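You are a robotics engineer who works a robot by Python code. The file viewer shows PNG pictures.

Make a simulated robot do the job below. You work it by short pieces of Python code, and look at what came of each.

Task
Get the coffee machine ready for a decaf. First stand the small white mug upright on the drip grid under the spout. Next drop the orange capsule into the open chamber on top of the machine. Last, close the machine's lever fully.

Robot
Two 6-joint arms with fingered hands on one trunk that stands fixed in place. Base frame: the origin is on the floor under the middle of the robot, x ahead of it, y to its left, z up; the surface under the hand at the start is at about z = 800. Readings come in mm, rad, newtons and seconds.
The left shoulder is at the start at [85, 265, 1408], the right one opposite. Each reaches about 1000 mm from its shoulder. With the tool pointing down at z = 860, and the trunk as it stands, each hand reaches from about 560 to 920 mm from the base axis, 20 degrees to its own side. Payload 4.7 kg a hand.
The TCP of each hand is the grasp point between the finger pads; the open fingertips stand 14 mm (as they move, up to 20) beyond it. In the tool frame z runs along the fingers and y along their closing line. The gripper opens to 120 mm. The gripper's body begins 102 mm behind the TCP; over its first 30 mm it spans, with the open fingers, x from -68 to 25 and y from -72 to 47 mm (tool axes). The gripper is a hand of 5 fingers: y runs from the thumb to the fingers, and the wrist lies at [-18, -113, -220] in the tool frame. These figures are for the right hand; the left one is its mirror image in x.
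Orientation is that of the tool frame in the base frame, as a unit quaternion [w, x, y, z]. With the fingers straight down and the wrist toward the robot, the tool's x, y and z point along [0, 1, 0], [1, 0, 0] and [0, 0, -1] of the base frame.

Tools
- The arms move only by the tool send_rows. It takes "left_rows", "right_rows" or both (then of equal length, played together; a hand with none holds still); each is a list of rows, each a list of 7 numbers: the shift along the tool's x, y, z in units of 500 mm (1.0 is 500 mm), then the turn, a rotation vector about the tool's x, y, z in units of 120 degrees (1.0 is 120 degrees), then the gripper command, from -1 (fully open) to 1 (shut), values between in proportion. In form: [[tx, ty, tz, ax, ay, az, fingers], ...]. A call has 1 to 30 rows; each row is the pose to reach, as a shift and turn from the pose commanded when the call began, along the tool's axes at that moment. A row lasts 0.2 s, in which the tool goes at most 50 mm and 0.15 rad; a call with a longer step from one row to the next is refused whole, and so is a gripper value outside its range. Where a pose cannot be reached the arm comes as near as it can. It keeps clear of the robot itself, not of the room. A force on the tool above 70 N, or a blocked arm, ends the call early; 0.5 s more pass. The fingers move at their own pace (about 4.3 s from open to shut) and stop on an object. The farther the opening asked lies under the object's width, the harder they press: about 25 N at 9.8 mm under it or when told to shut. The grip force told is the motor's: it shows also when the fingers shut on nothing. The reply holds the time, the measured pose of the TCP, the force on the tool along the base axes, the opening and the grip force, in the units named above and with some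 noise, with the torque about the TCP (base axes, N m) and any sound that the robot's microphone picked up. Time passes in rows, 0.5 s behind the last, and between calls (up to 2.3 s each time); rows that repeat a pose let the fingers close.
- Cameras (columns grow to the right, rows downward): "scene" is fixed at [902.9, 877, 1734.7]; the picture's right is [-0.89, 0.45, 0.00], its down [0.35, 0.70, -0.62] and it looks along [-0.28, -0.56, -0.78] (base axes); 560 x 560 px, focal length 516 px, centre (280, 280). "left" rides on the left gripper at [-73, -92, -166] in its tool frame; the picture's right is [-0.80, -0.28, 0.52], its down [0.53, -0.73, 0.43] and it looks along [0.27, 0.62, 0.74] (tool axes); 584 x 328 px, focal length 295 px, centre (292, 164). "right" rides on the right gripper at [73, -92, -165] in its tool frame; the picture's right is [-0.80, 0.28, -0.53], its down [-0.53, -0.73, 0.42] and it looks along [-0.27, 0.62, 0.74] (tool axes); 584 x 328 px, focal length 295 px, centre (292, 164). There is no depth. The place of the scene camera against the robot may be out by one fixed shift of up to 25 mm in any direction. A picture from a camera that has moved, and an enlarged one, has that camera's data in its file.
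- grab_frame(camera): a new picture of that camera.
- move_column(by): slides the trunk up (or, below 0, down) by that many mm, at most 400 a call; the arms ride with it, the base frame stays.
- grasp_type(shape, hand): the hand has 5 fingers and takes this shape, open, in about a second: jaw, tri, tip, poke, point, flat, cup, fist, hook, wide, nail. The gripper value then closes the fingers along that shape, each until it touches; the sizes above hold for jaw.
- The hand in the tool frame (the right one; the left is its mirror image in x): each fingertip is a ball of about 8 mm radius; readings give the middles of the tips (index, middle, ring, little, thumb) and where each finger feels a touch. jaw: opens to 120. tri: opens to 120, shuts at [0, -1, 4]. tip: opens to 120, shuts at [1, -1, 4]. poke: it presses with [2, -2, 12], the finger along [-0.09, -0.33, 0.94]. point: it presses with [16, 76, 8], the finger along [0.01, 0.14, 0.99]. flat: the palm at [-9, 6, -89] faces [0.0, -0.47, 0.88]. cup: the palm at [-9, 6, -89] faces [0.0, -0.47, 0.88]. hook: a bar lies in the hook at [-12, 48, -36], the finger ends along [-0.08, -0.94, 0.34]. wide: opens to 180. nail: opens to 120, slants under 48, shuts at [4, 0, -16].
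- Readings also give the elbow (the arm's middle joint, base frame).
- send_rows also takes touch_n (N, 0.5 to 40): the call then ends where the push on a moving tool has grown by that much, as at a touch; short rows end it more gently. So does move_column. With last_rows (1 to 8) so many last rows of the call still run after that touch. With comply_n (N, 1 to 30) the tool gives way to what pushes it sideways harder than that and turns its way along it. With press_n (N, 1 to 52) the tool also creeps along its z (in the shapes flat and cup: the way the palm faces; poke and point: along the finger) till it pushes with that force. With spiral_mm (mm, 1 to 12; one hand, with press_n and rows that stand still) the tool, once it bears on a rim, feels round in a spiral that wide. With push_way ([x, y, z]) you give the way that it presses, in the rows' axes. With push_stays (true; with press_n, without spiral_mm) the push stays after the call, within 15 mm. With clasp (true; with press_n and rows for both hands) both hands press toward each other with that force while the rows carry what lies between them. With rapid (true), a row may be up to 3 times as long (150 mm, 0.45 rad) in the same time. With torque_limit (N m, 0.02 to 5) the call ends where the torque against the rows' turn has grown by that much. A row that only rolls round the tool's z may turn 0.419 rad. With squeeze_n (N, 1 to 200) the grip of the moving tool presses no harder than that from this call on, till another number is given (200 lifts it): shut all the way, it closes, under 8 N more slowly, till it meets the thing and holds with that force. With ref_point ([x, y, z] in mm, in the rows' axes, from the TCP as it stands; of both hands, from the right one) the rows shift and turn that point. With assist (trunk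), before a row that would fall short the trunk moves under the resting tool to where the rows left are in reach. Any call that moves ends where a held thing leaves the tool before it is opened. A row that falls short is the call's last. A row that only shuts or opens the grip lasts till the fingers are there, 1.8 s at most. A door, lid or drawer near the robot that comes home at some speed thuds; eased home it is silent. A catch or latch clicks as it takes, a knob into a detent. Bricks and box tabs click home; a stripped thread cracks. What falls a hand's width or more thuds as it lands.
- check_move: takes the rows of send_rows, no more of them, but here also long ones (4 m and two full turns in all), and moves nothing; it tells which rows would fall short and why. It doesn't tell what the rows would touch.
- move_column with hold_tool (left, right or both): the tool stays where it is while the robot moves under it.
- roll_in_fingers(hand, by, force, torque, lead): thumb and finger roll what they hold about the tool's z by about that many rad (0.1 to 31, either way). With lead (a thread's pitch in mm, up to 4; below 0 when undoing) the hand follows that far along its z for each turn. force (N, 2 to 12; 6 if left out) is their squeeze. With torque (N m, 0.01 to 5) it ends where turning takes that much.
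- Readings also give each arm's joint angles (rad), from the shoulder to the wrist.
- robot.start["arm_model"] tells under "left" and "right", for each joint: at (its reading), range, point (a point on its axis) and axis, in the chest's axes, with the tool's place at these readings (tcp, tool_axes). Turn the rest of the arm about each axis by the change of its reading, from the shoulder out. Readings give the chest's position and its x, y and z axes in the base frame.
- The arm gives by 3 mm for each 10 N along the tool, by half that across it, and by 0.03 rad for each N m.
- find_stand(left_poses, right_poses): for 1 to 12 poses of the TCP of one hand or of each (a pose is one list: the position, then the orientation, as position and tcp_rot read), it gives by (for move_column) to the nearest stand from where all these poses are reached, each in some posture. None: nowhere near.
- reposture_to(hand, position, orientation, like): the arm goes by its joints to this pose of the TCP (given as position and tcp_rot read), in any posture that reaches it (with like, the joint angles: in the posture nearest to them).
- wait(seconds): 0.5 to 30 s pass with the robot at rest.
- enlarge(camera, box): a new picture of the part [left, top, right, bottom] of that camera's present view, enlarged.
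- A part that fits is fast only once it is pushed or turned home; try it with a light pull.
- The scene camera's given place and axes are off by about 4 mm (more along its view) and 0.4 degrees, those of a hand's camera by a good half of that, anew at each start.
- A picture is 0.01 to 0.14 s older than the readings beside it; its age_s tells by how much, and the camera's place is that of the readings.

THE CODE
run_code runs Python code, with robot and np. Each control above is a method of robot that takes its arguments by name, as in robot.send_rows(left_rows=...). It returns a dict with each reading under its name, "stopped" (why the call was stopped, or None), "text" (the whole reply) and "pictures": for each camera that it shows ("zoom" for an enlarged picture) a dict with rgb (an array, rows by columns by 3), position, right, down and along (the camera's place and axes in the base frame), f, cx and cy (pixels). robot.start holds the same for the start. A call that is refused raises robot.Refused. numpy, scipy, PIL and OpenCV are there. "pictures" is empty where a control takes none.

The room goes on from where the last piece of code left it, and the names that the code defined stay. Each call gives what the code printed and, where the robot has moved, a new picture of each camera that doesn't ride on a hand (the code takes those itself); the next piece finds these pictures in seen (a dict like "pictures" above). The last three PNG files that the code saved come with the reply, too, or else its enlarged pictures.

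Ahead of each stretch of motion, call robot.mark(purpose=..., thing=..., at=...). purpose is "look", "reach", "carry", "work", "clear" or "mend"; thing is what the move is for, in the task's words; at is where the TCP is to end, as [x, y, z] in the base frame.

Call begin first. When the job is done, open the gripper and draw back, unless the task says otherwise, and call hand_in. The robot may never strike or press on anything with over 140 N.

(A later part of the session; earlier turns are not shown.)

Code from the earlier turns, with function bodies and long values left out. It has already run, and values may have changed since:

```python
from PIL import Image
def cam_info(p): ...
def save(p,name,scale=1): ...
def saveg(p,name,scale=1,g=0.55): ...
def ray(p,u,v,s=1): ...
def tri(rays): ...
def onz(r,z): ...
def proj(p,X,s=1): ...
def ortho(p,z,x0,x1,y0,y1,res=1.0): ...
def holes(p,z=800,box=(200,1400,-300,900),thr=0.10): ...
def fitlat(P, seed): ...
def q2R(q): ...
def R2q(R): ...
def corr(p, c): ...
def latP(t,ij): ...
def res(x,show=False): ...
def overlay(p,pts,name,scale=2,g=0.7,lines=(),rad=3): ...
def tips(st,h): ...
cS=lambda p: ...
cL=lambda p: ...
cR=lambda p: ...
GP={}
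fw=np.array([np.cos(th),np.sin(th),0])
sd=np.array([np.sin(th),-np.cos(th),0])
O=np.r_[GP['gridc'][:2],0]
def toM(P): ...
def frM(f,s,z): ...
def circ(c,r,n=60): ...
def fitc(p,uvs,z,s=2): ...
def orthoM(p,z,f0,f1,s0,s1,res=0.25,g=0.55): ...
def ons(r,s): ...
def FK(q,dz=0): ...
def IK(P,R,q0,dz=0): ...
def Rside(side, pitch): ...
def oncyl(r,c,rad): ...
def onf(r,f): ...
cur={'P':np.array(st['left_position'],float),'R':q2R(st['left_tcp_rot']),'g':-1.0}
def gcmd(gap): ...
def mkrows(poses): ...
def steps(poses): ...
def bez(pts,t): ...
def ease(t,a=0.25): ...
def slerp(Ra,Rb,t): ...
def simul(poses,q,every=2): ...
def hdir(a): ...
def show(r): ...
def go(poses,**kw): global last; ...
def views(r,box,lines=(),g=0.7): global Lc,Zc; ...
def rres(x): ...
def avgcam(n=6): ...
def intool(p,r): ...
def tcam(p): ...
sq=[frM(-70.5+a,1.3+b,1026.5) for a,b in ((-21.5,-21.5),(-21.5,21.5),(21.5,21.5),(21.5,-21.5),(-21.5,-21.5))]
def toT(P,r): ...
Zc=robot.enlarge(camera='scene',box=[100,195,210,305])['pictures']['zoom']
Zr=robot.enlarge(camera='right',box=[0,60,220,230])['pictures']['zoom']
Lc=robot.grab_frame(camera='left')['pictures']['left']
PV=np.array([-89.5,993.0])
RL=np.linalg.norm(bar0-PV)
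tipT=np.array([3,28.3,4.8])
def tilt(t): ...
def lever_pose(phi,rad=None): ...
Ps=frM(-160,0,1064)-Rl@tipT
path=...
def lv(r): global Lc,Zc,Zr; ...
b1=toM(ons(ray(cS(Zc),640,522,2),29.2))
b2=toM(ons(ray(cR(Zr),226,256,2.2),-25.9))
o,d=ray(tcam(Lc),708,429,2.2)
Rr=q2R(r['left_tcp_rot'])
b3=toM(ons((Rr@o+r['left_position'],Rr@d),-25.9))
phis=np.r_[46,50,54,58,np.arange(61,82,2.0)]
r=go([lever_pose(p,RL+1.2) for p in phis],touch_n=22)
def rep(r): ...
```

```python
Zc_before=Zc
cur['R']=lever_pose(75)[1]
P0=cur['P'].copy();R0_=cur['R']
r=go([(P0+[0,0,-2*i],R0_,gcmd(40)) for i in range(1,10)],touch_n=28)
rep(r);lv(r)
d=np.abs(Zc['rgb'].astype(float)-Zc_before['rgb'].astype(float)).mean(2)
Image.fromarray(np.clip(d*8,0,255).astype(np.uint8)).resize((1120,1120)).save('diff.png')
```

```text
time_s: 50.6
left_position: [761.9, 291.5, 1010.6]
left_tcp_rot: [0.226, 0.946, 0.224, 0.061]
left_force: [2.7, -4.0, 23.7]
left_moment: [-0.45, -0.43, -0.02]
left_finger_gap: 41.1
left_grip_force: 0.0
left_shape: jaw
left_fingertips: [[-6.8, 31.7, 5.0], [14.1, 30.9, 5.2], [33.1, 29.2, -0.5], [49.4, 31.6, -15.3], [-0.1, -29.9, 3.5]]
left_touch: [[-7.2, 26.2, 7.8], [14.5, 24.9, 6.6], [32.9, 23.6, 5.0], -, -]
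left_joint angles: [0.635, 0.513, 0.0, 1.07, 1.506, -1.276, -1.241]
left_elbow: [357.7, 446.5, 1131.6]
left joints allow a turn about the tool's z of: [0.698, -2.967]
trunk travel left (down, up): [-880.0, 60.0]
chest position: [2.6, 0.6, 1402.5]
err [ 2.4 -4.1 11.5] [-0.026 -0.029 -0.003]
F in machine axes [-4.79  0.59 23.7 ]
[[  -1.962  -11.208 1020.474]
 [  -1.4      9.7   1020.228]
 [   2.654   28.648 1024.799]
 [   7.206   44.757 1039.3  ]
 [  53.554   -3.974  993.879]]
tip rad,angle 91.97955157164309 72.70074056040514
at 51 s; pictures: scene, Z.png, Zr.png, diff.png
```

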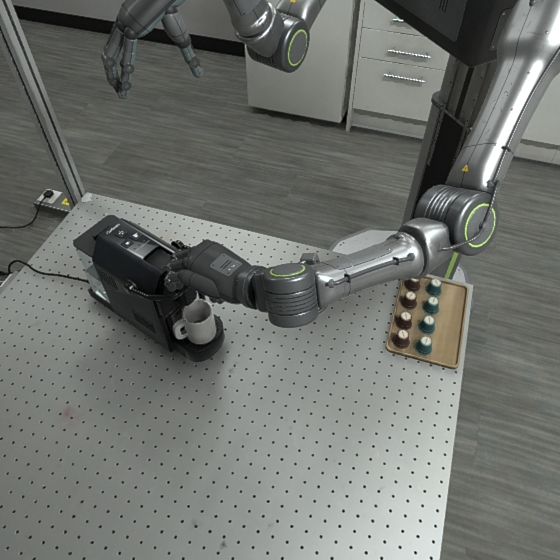

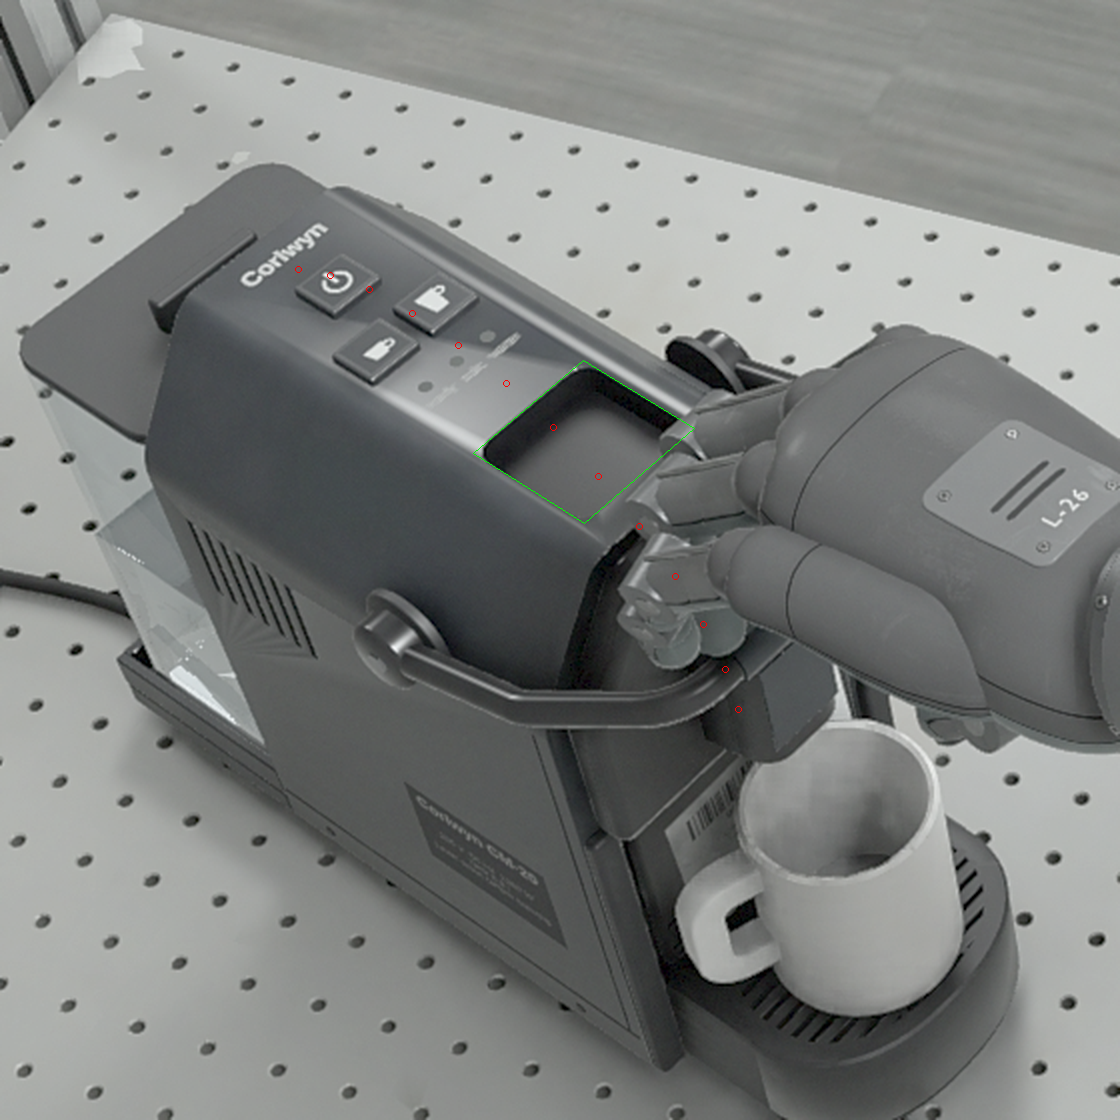

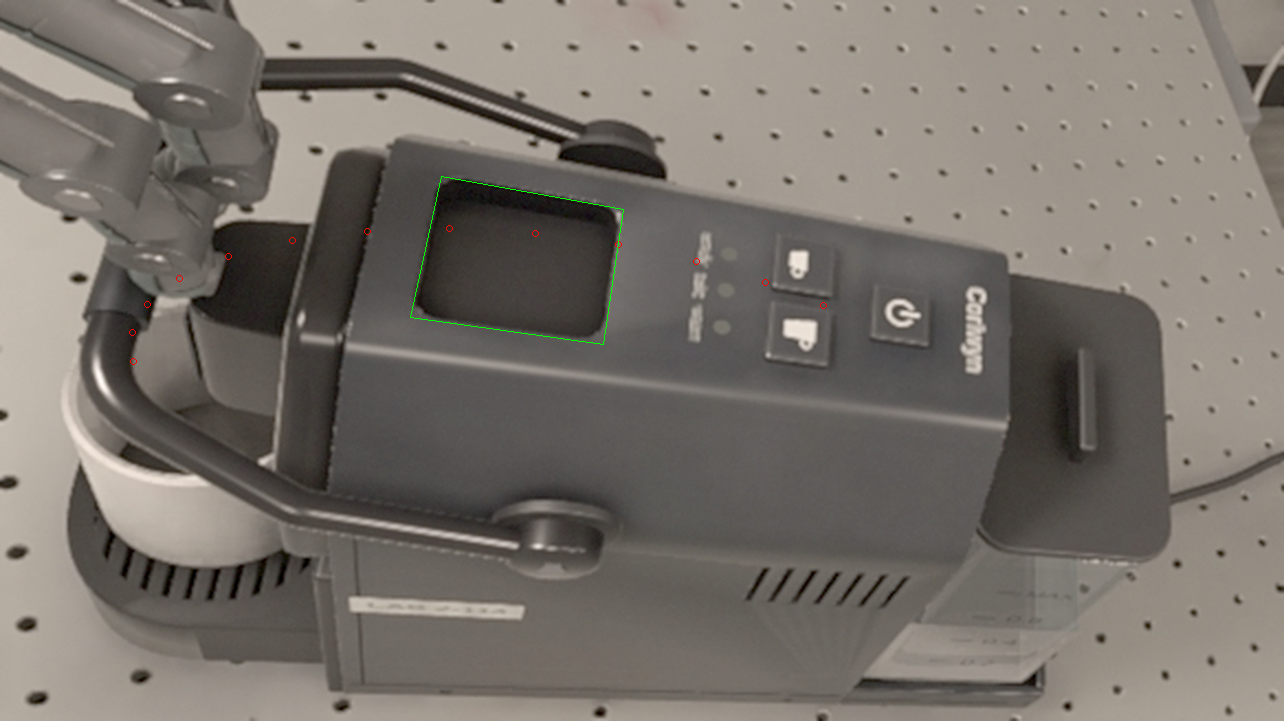

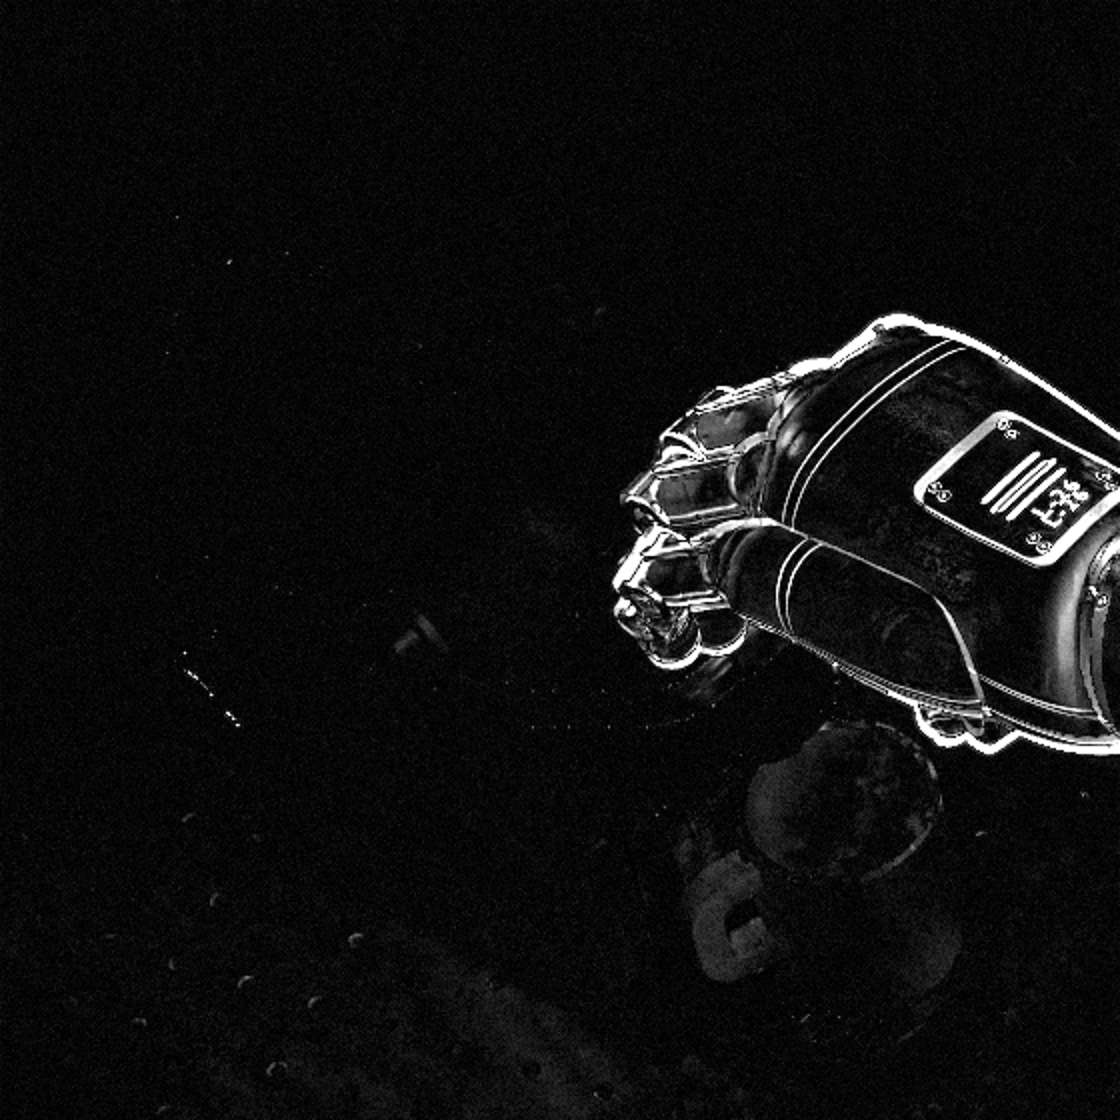

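```python
zs=[robot.enlarge(camera='right',box=[75,112,145,167])['pictures']['zoom'] for _ in range(4)]
zz=dict(zs[0]);zz['rgb']=np.clip(np.mean([z['rgb'] for z in zs],0)*2.5,0,255)
saveg(zz,'a.png',2.4,0.6)
Image.fromarray(orthoM(cR(zz),1020,-105,-35,-35,35,res=0.1,g=0.6)).save('b.png')
overlay(tcam(Lc),[],'L1.png',2.2,g=0.55)
print(toM(ons(ray(cS(Zc),733,667,2),29.2)),toM(ons(ray(cR(Zr),116,322,2.2),-25.9)))
```

```text
[   9.286   29.2   1014.023] [   7.864  -25.9   1014.082]
at 51 s; pictures: a.png, b.png, L1.png
```

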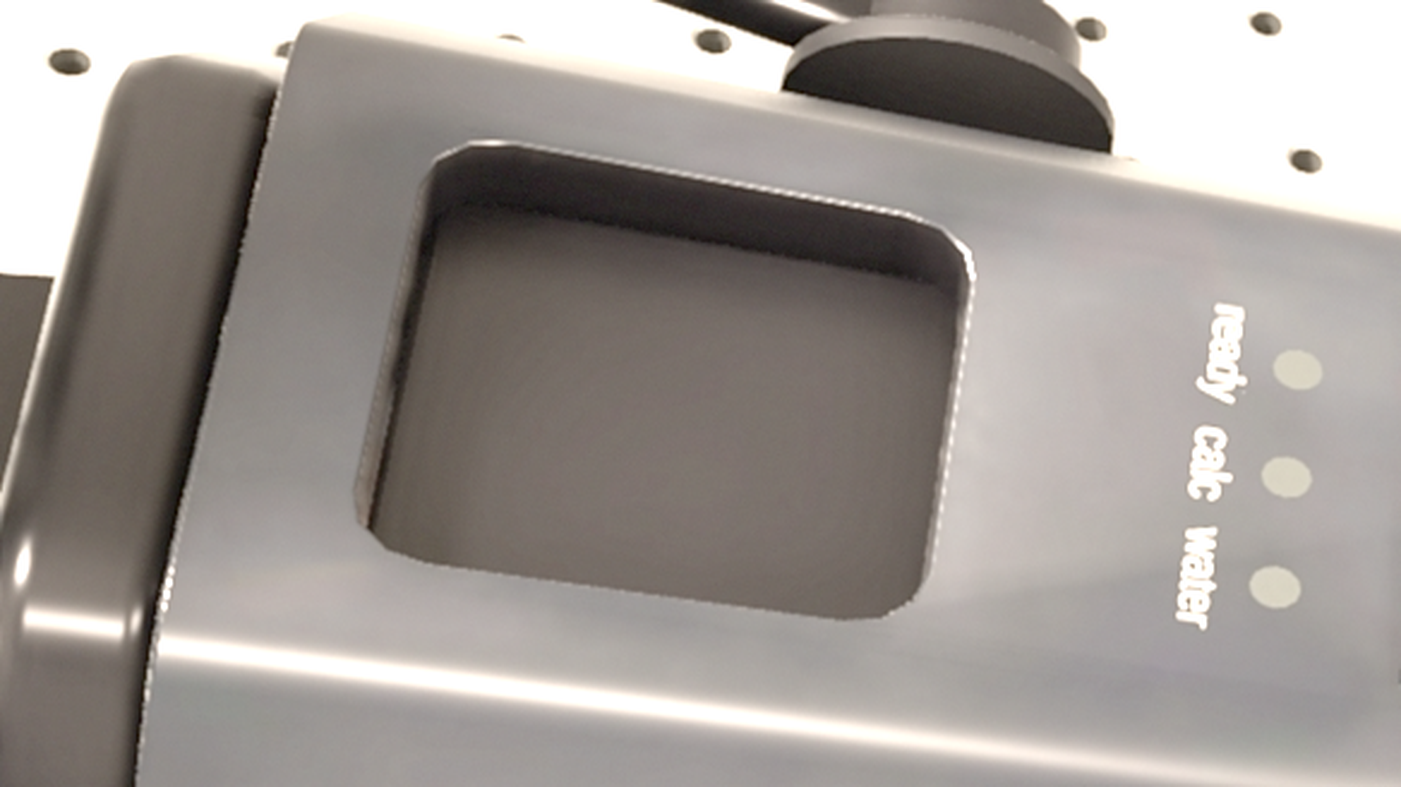

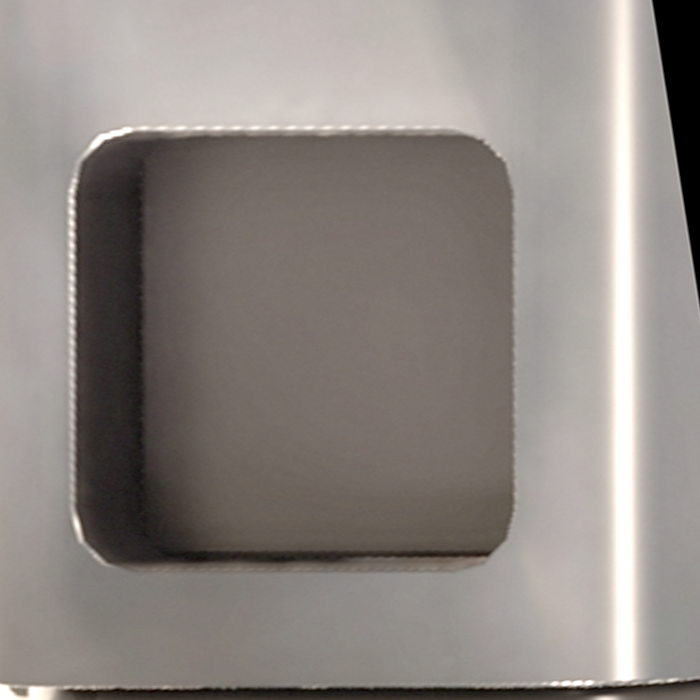

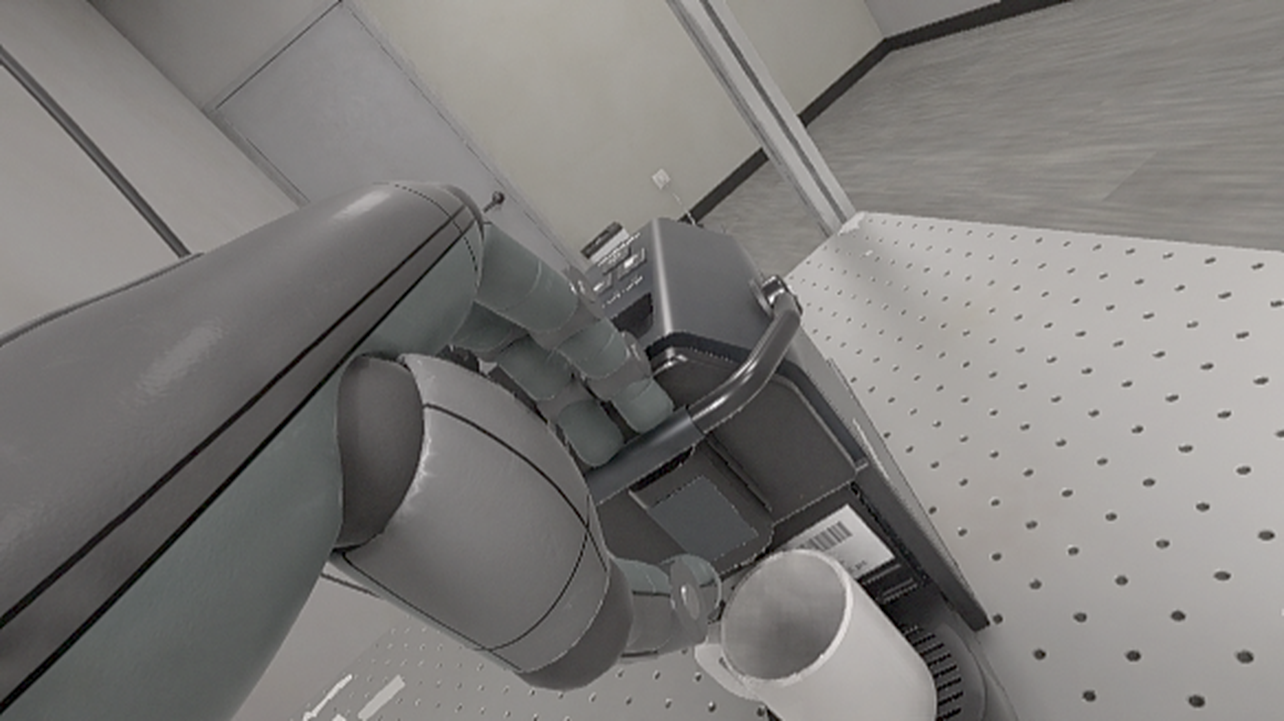

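```python
P0=cur['P'].copy();R0_=cur['R'];Pe=np.array([690,430,1170.]);N=14
path=[(bez([P0,P0+[0,0,90],P0+[-5,10,150],Pe],ease(i/N,0.3)),R0_,gcmd(40) if i<5 else -1) for i in range(1,N+1)]
print(steps(path).max(0))
ck=robot.check_move(left_rows=mkrows(path))['text'];print(ck)
if ck.startswith('every'):
    robot.mark(purpose='clear',thing="machine's lever",at=Pe.tolist())
    r=go(path)
    Zend=robot.enlarge(camera='scene',box=[70,190,240,360])['pictures']['zoom'];saveg(Zend,'Z.png',2)
    Zr=robot.enlarge(camera='right',box=[0,85,230,235])['pictures']['zoom'];saveg(Zr,'Zr.png',2.2)
    d=np.abs(Zend['rgb'].astype(float)-Zc['rgb'].astype(float)).mean(2)
    Image.fromarray(np.clip(d*5,0,255).astype(np.uint8)).resize((1120,1120)).save('diff.png')
```

```text
[28.305  0.   ]
every row is in reach
left fingertips at the last pose, as now bent (base frame): [[698.0, 399.0, 1175.0], [716.0, 408.0, 1175.0], [732.0, 420.0, 1179.0], [745.0, 431.0, 1194.0], [679.0, 452.0, 1150.0]]
time_s: 54.7
left_position: [690.2, 427.8, 1166.1]
left_tcp_rot: [0.212, 0.949, 0.227, 0.05]
left_force: [-0.1, 0.2, 0.2]
left_moment: [0.0, -0.01, 0.03]
left_finger_gap: 114.9
left_grip_force: 0.1
left_shape: jaw
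left_fingertips: [[-7.2, 68.0, 4.0], [12.9, 67.8, 5.0], [31.9, 69.0, -0.1], [50.7, 66.1, -22.4], [-0.5, -69.0, 1.6]]
left_joint angles: [0.585, 0.899, 0.0, 1.326, 1.794, -1.401, -1.002]
left_elbow: [303.5, 576.6, 1216.5]
left joints allow a turn about the tool's z of: [0.698, -2.094]
trunk travel left (down, up): [-880.0, 60.0]
chest position: [7.5, 4.2, 1402.6]
err [ 0.2 -2.2 -3.9] [-0.003 -0.    -0.002]
at 55 s; pictures: scene, Z.png, Zr.png, diff.png
```

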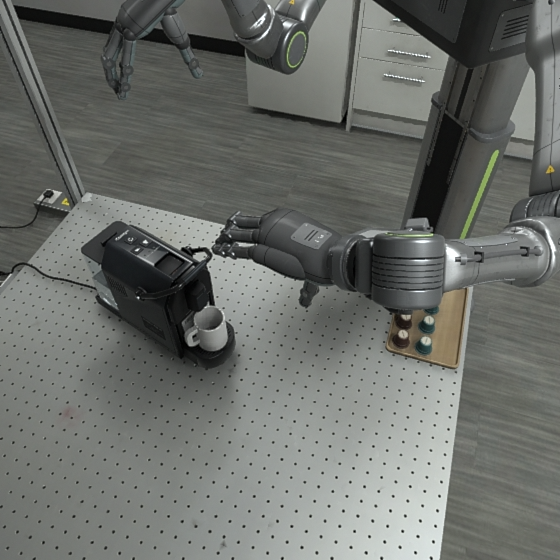

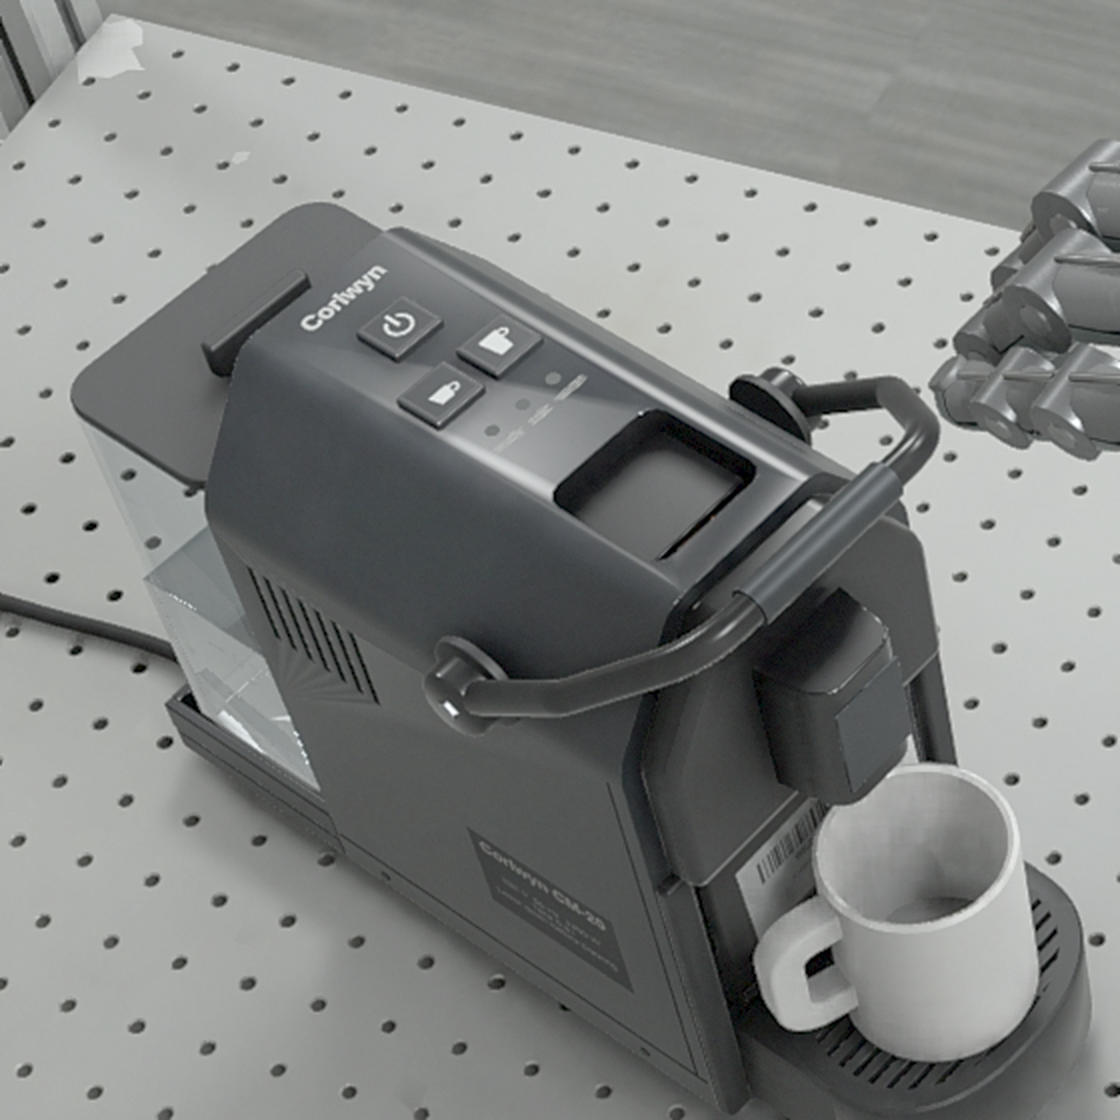

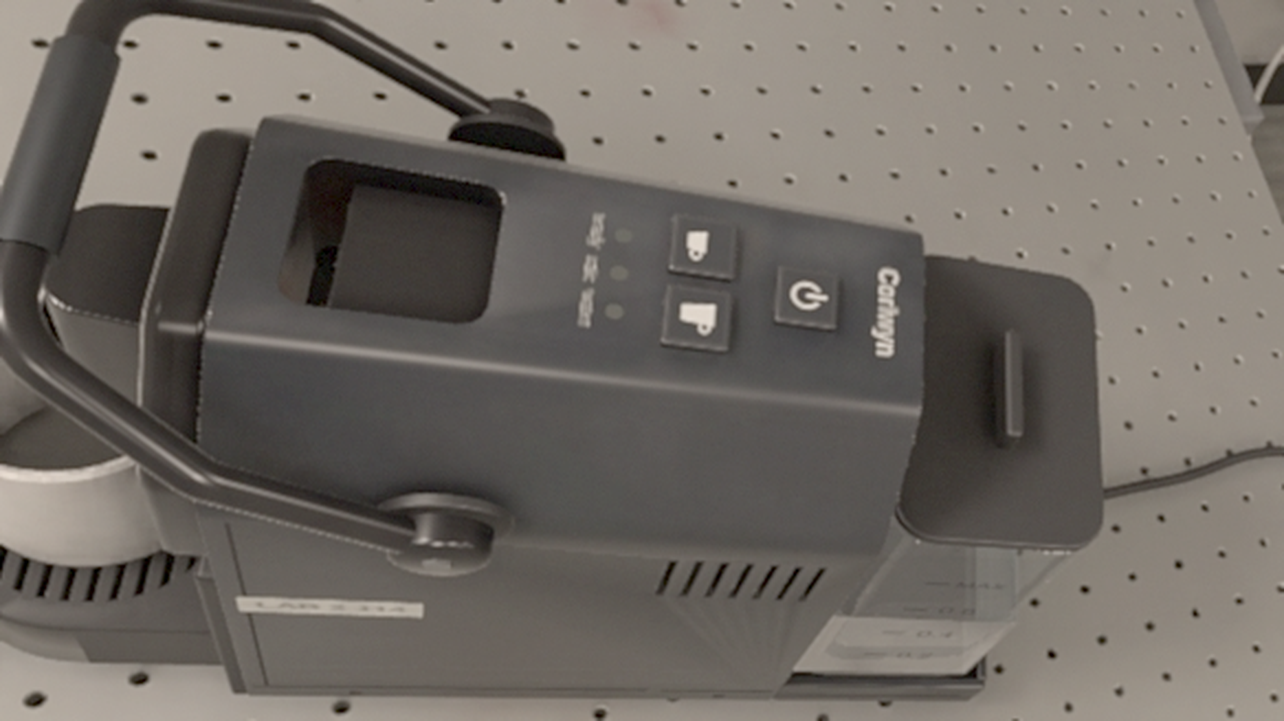

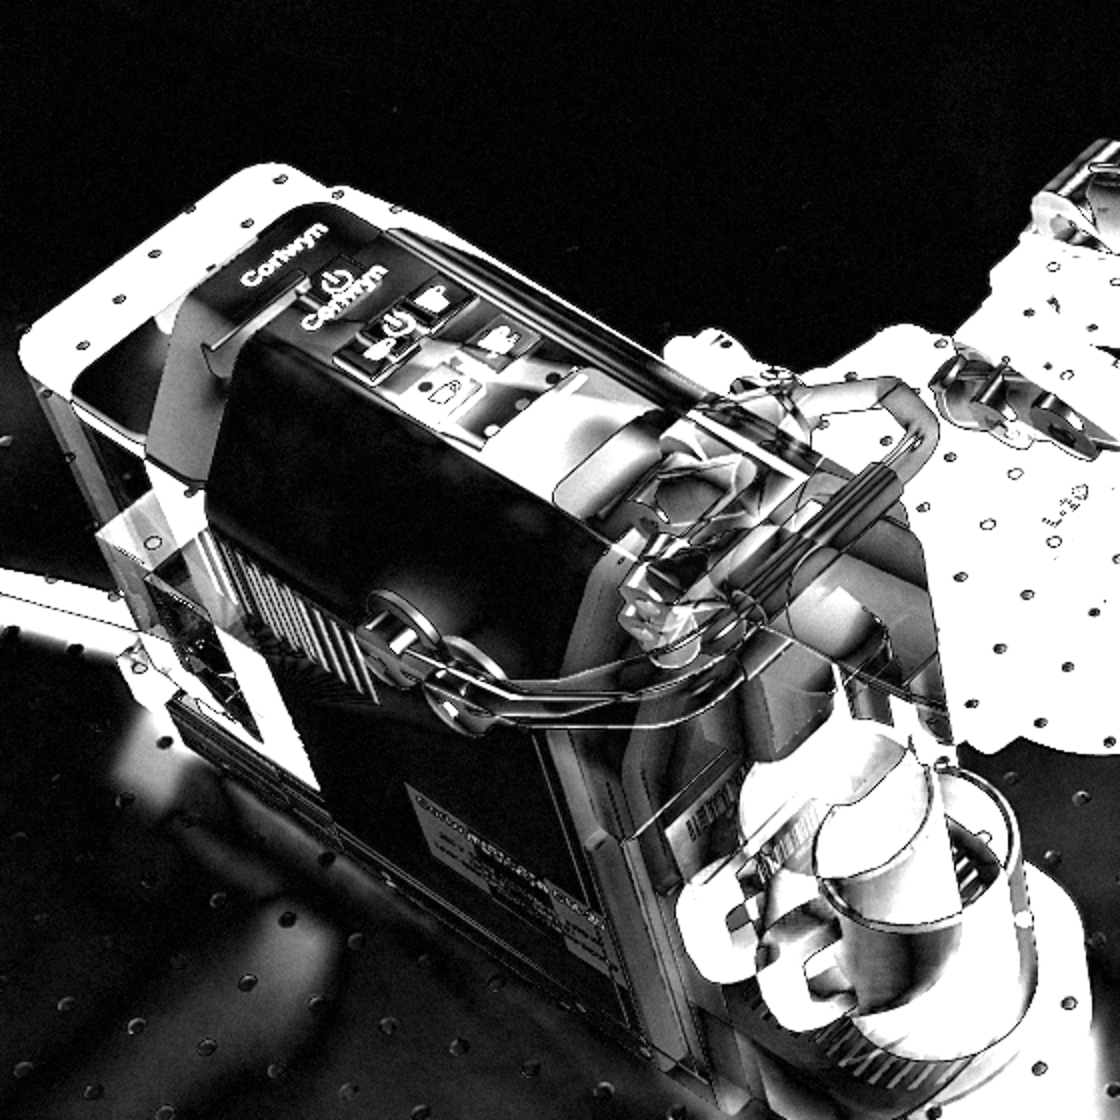

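```python
F2={'power':[(399,325),(808,296)],'ledfar':[(492,430),(624,235)],'ledmid':[(523,404),(619,273)],'lednear':[(553,379),(613,311)],
'sl_f':[(752,607),(86,48)],'sl_n':[(884,480),(25,252)]}
N2={}
for k,v in F2.items():
    N2[k],e=tri([ray(cS(Zend),*v[0],2),ray(cR(Zr),*v[1],2.2)]);print(k,toM(N2[k]),e,'shift',toM(N2[k])-toM(GP[k]))
Zf2=robot.enlarge(camera='scene',box=[150,275,244,369])['pictures']['zoom'];saveg(Zf2,'Zf.png',2)
Zt2=robot.enlarge(camera='scene',box=[118,218,214,314])['pictures']['zoom'];saveg(Zt2,'Zt.png',2)
L3=robot.grab_frame(camera='left')['pictures']['left'];saveg(L3,'L1.png',2.2)
```

```text
power [-141.361    2.838 1029.946] [0.1, 0.1] shift [27.365  1.441  0.293]
ledfar [ -93.102   14.113 1027.427] [0.2, 0.2] shift [27.612  0.738  0.934]
ledmid [ -93.239    2.007 1027.268] [0.2, 0.2] shift [27.518  0.594  0.749]
lednear [ -93.199   -9.814 1027.176] [0.3, 0.3] shift [27.41   0.997  0.269]
sl_f [  20.547   27.335 1046.294] [0.2, 0.2] shift [160.355  -1.905 -29.026]
sl_n [  18.723  -26.361 1045.129] [0.1, 0.1] shift [158.339  -0.453 -30.006]
at 55 s; pictures: Zf.png, Zt.png, L1.png
```

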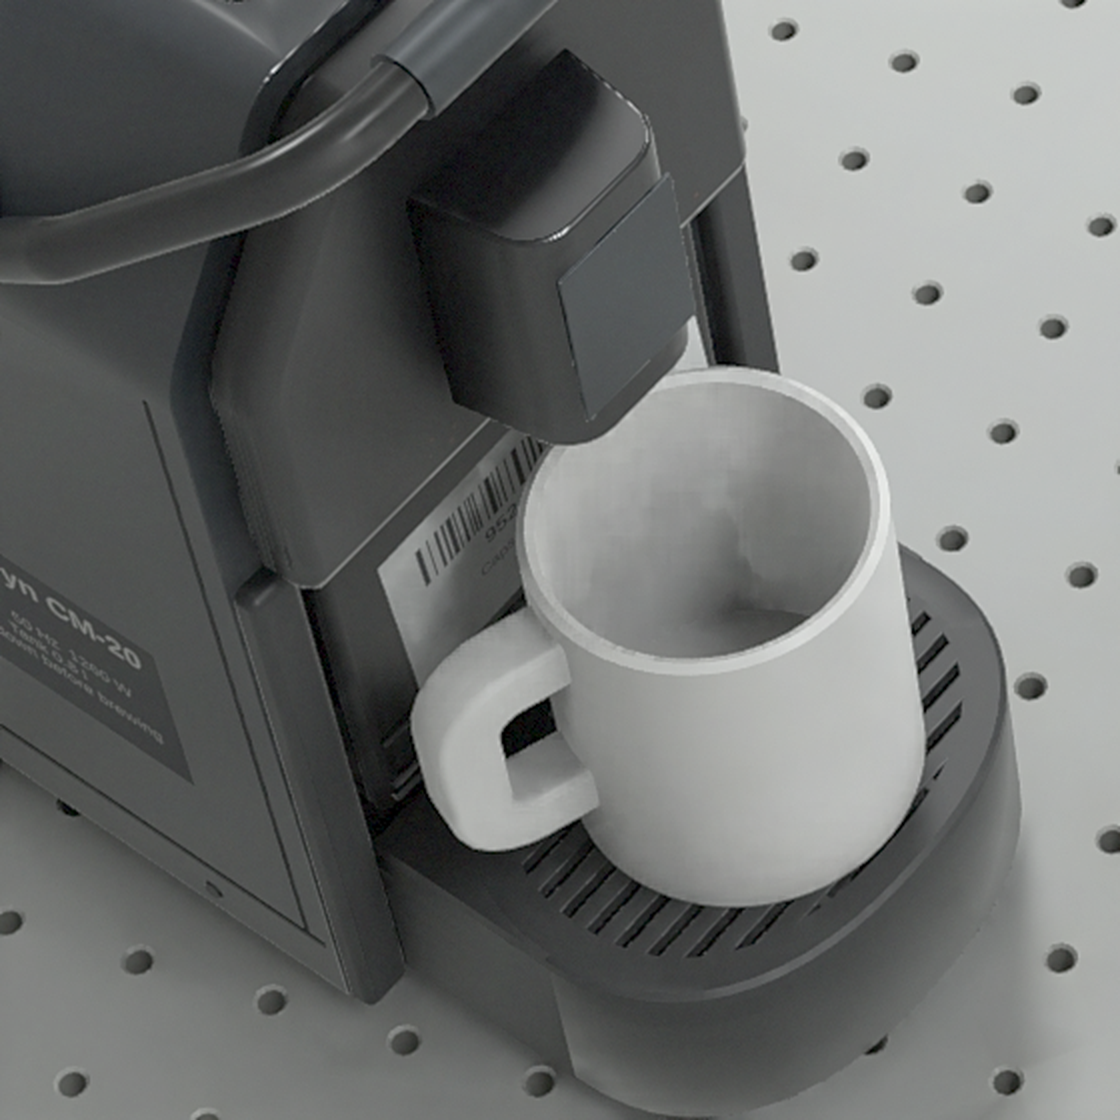

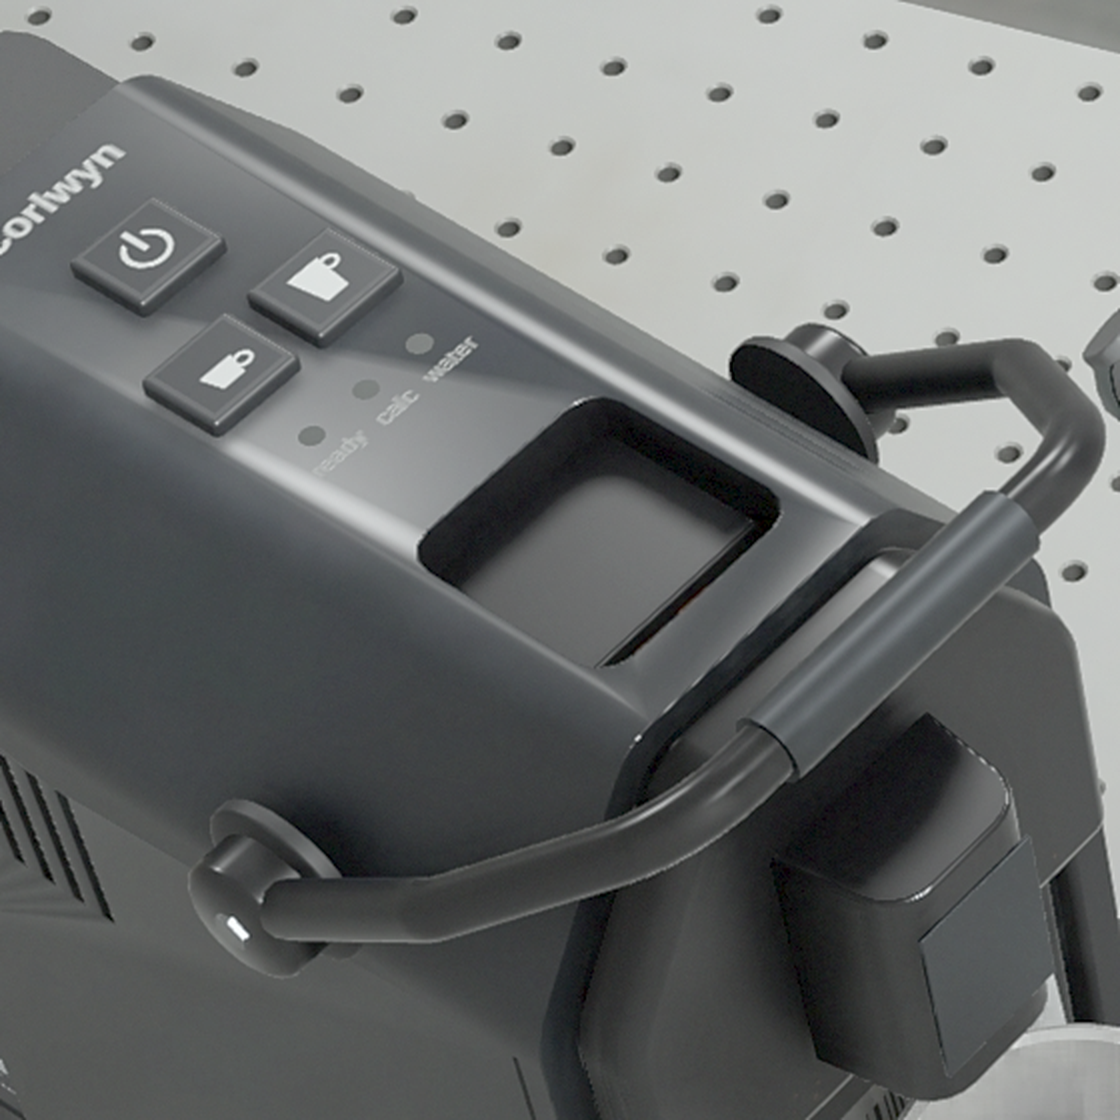

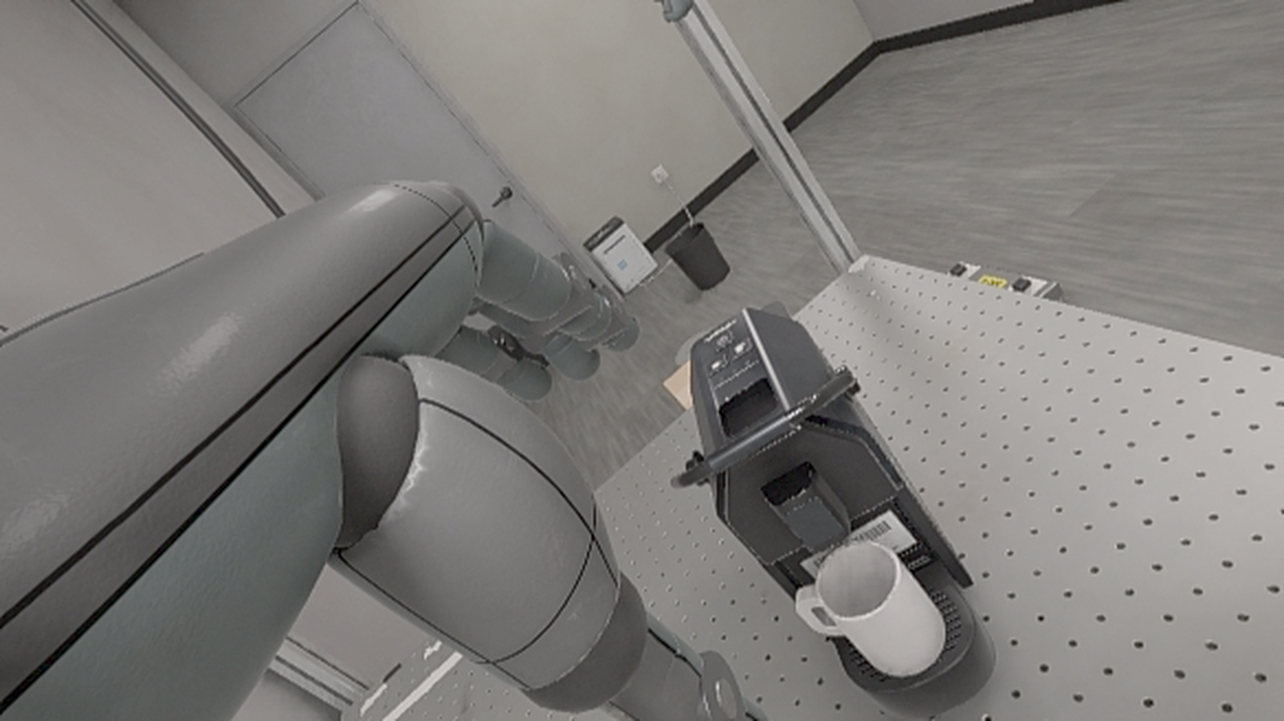

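```python
O_old,fw_old,sd_old=O.copy(),fw.copy(),sd.copy()
O=O_old+27.5*fw_old-1.2*sd_old
th=np.deg2rad(117.9);fw=np.array([np.cos(th),np.sin(th),0]);sd=np.array([np.sin(th),-np.cos(th),0])
Rl=Rside(27.9,90)
sq=[frM(-70.5+a,1.3+b,1026.5) for a,b in ((-21.5,-21.5),(-21.5,21.5),(21.5,21.5),(21.5,-21.5),(-21.5,-21.5))]
for k in N2: print(k,toM(N2[k]))
Pa,Ra,_=lever_pose(43,RL+2)
P0=cur['P'].copy();R0_=cur['R'];N=15
path=[(bez([P0,P0+0.5*(Pa-P0)+[0,0,35],Pa+[0,0,55]-15*fw,Pa],ease(i/N,0.3)),slerp(R0_,Ra,i/N),gcmd(40)) for i in range(1,N+1)]
b=toM((N2['sl_f']+N2['sl_n'])/2)
dm=[np.hypot(*(toM(P+R@tipT)-b)[[0,2]])-14.5 for P,R,g in path];print(np.round(dm))
ck=robot.check_move(left_rows=mkrows(path+[lever_pose(82)]))['text'];print(ck)
if ck.startswith('every') and min(dm)>6:
    robot.mark(purpose='mend',thing="machine's lever",at=lever_pose(71,RL+3)[0].tolist())
    r=go(path);rep(r);lv(r)
```

```text
power [-168.904    1.385 1029.946]
ledfar [-120.827   13.417 1027.427]
ledmid [-120.775    1.31  1027.268]
lednear [-120.548  -10.508 1027.176]
sl_f [  -7.401   28.423 1046.294]
sl_n [  -8.381  -25.295 1045.129]
[174. 167. 156. 140. 121. 103.  86.  71.  57.  45.  33.  24.  16.  11.  10.]
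every row is in reach
left fingertips at the last pose, as now bent (base frame): [[771.0, 260.0, 1020.0], [789.0, 269.0, 1020.0], [805.0, 279.0, 1025.0], [816.0, 298.0, 1044.0], [719.0, 374.0, 964.0]]
time_s: 58.1
left_position: [760.2, 294.4, 1056.3]
left_tcp_rot: [0.183, 0.953, 0.237, 0.048]
left_force: [0.5, -0.6, 0.0]
left_moment: [0.02, -0.01, -0.03]
left_finger_gap: 40.4
left_grip_force: 0.1
left_shape: jaw
left_fingertips: [[-7.0, 28.0, 5.2], [13.4, 29.3, 5.3], [31.8, 29.1, 0.0], [51.1, 32.1, -13.9], [-0.3, -28.5, 3.6]]
left_joint angles: [0.661, 0.543, 0.0, 1.222, 1.391, -1.342, -1.025]
left_elbow: [362.2, 453.5, 1145.5]
left joints allow a turn about the tool's z of: [1.047, -2.443]
trunk travel left (down, up): [-880.0, 60.0]
chest position: [6.3, 2.1, 1401.5]
err [ 0.473 -1.128 -2.713] [-0.003 -0.007  0.001]
F in machine axes [-0.764  0.161  0.   ]
[[ -23.512  -10.096 1061.841]
 [ -24.726   10.304 1062.327]
 [ -22.545   28.677 1067.261]
 [ -20.138   47.907 1081.372]
 [  29.549   -3.381 1042.369]]
tip rad,angle 95.11720334220337 43.422540854697175
at 58 s; pictures: scene, L1.png, Z.png, Zr.png
```

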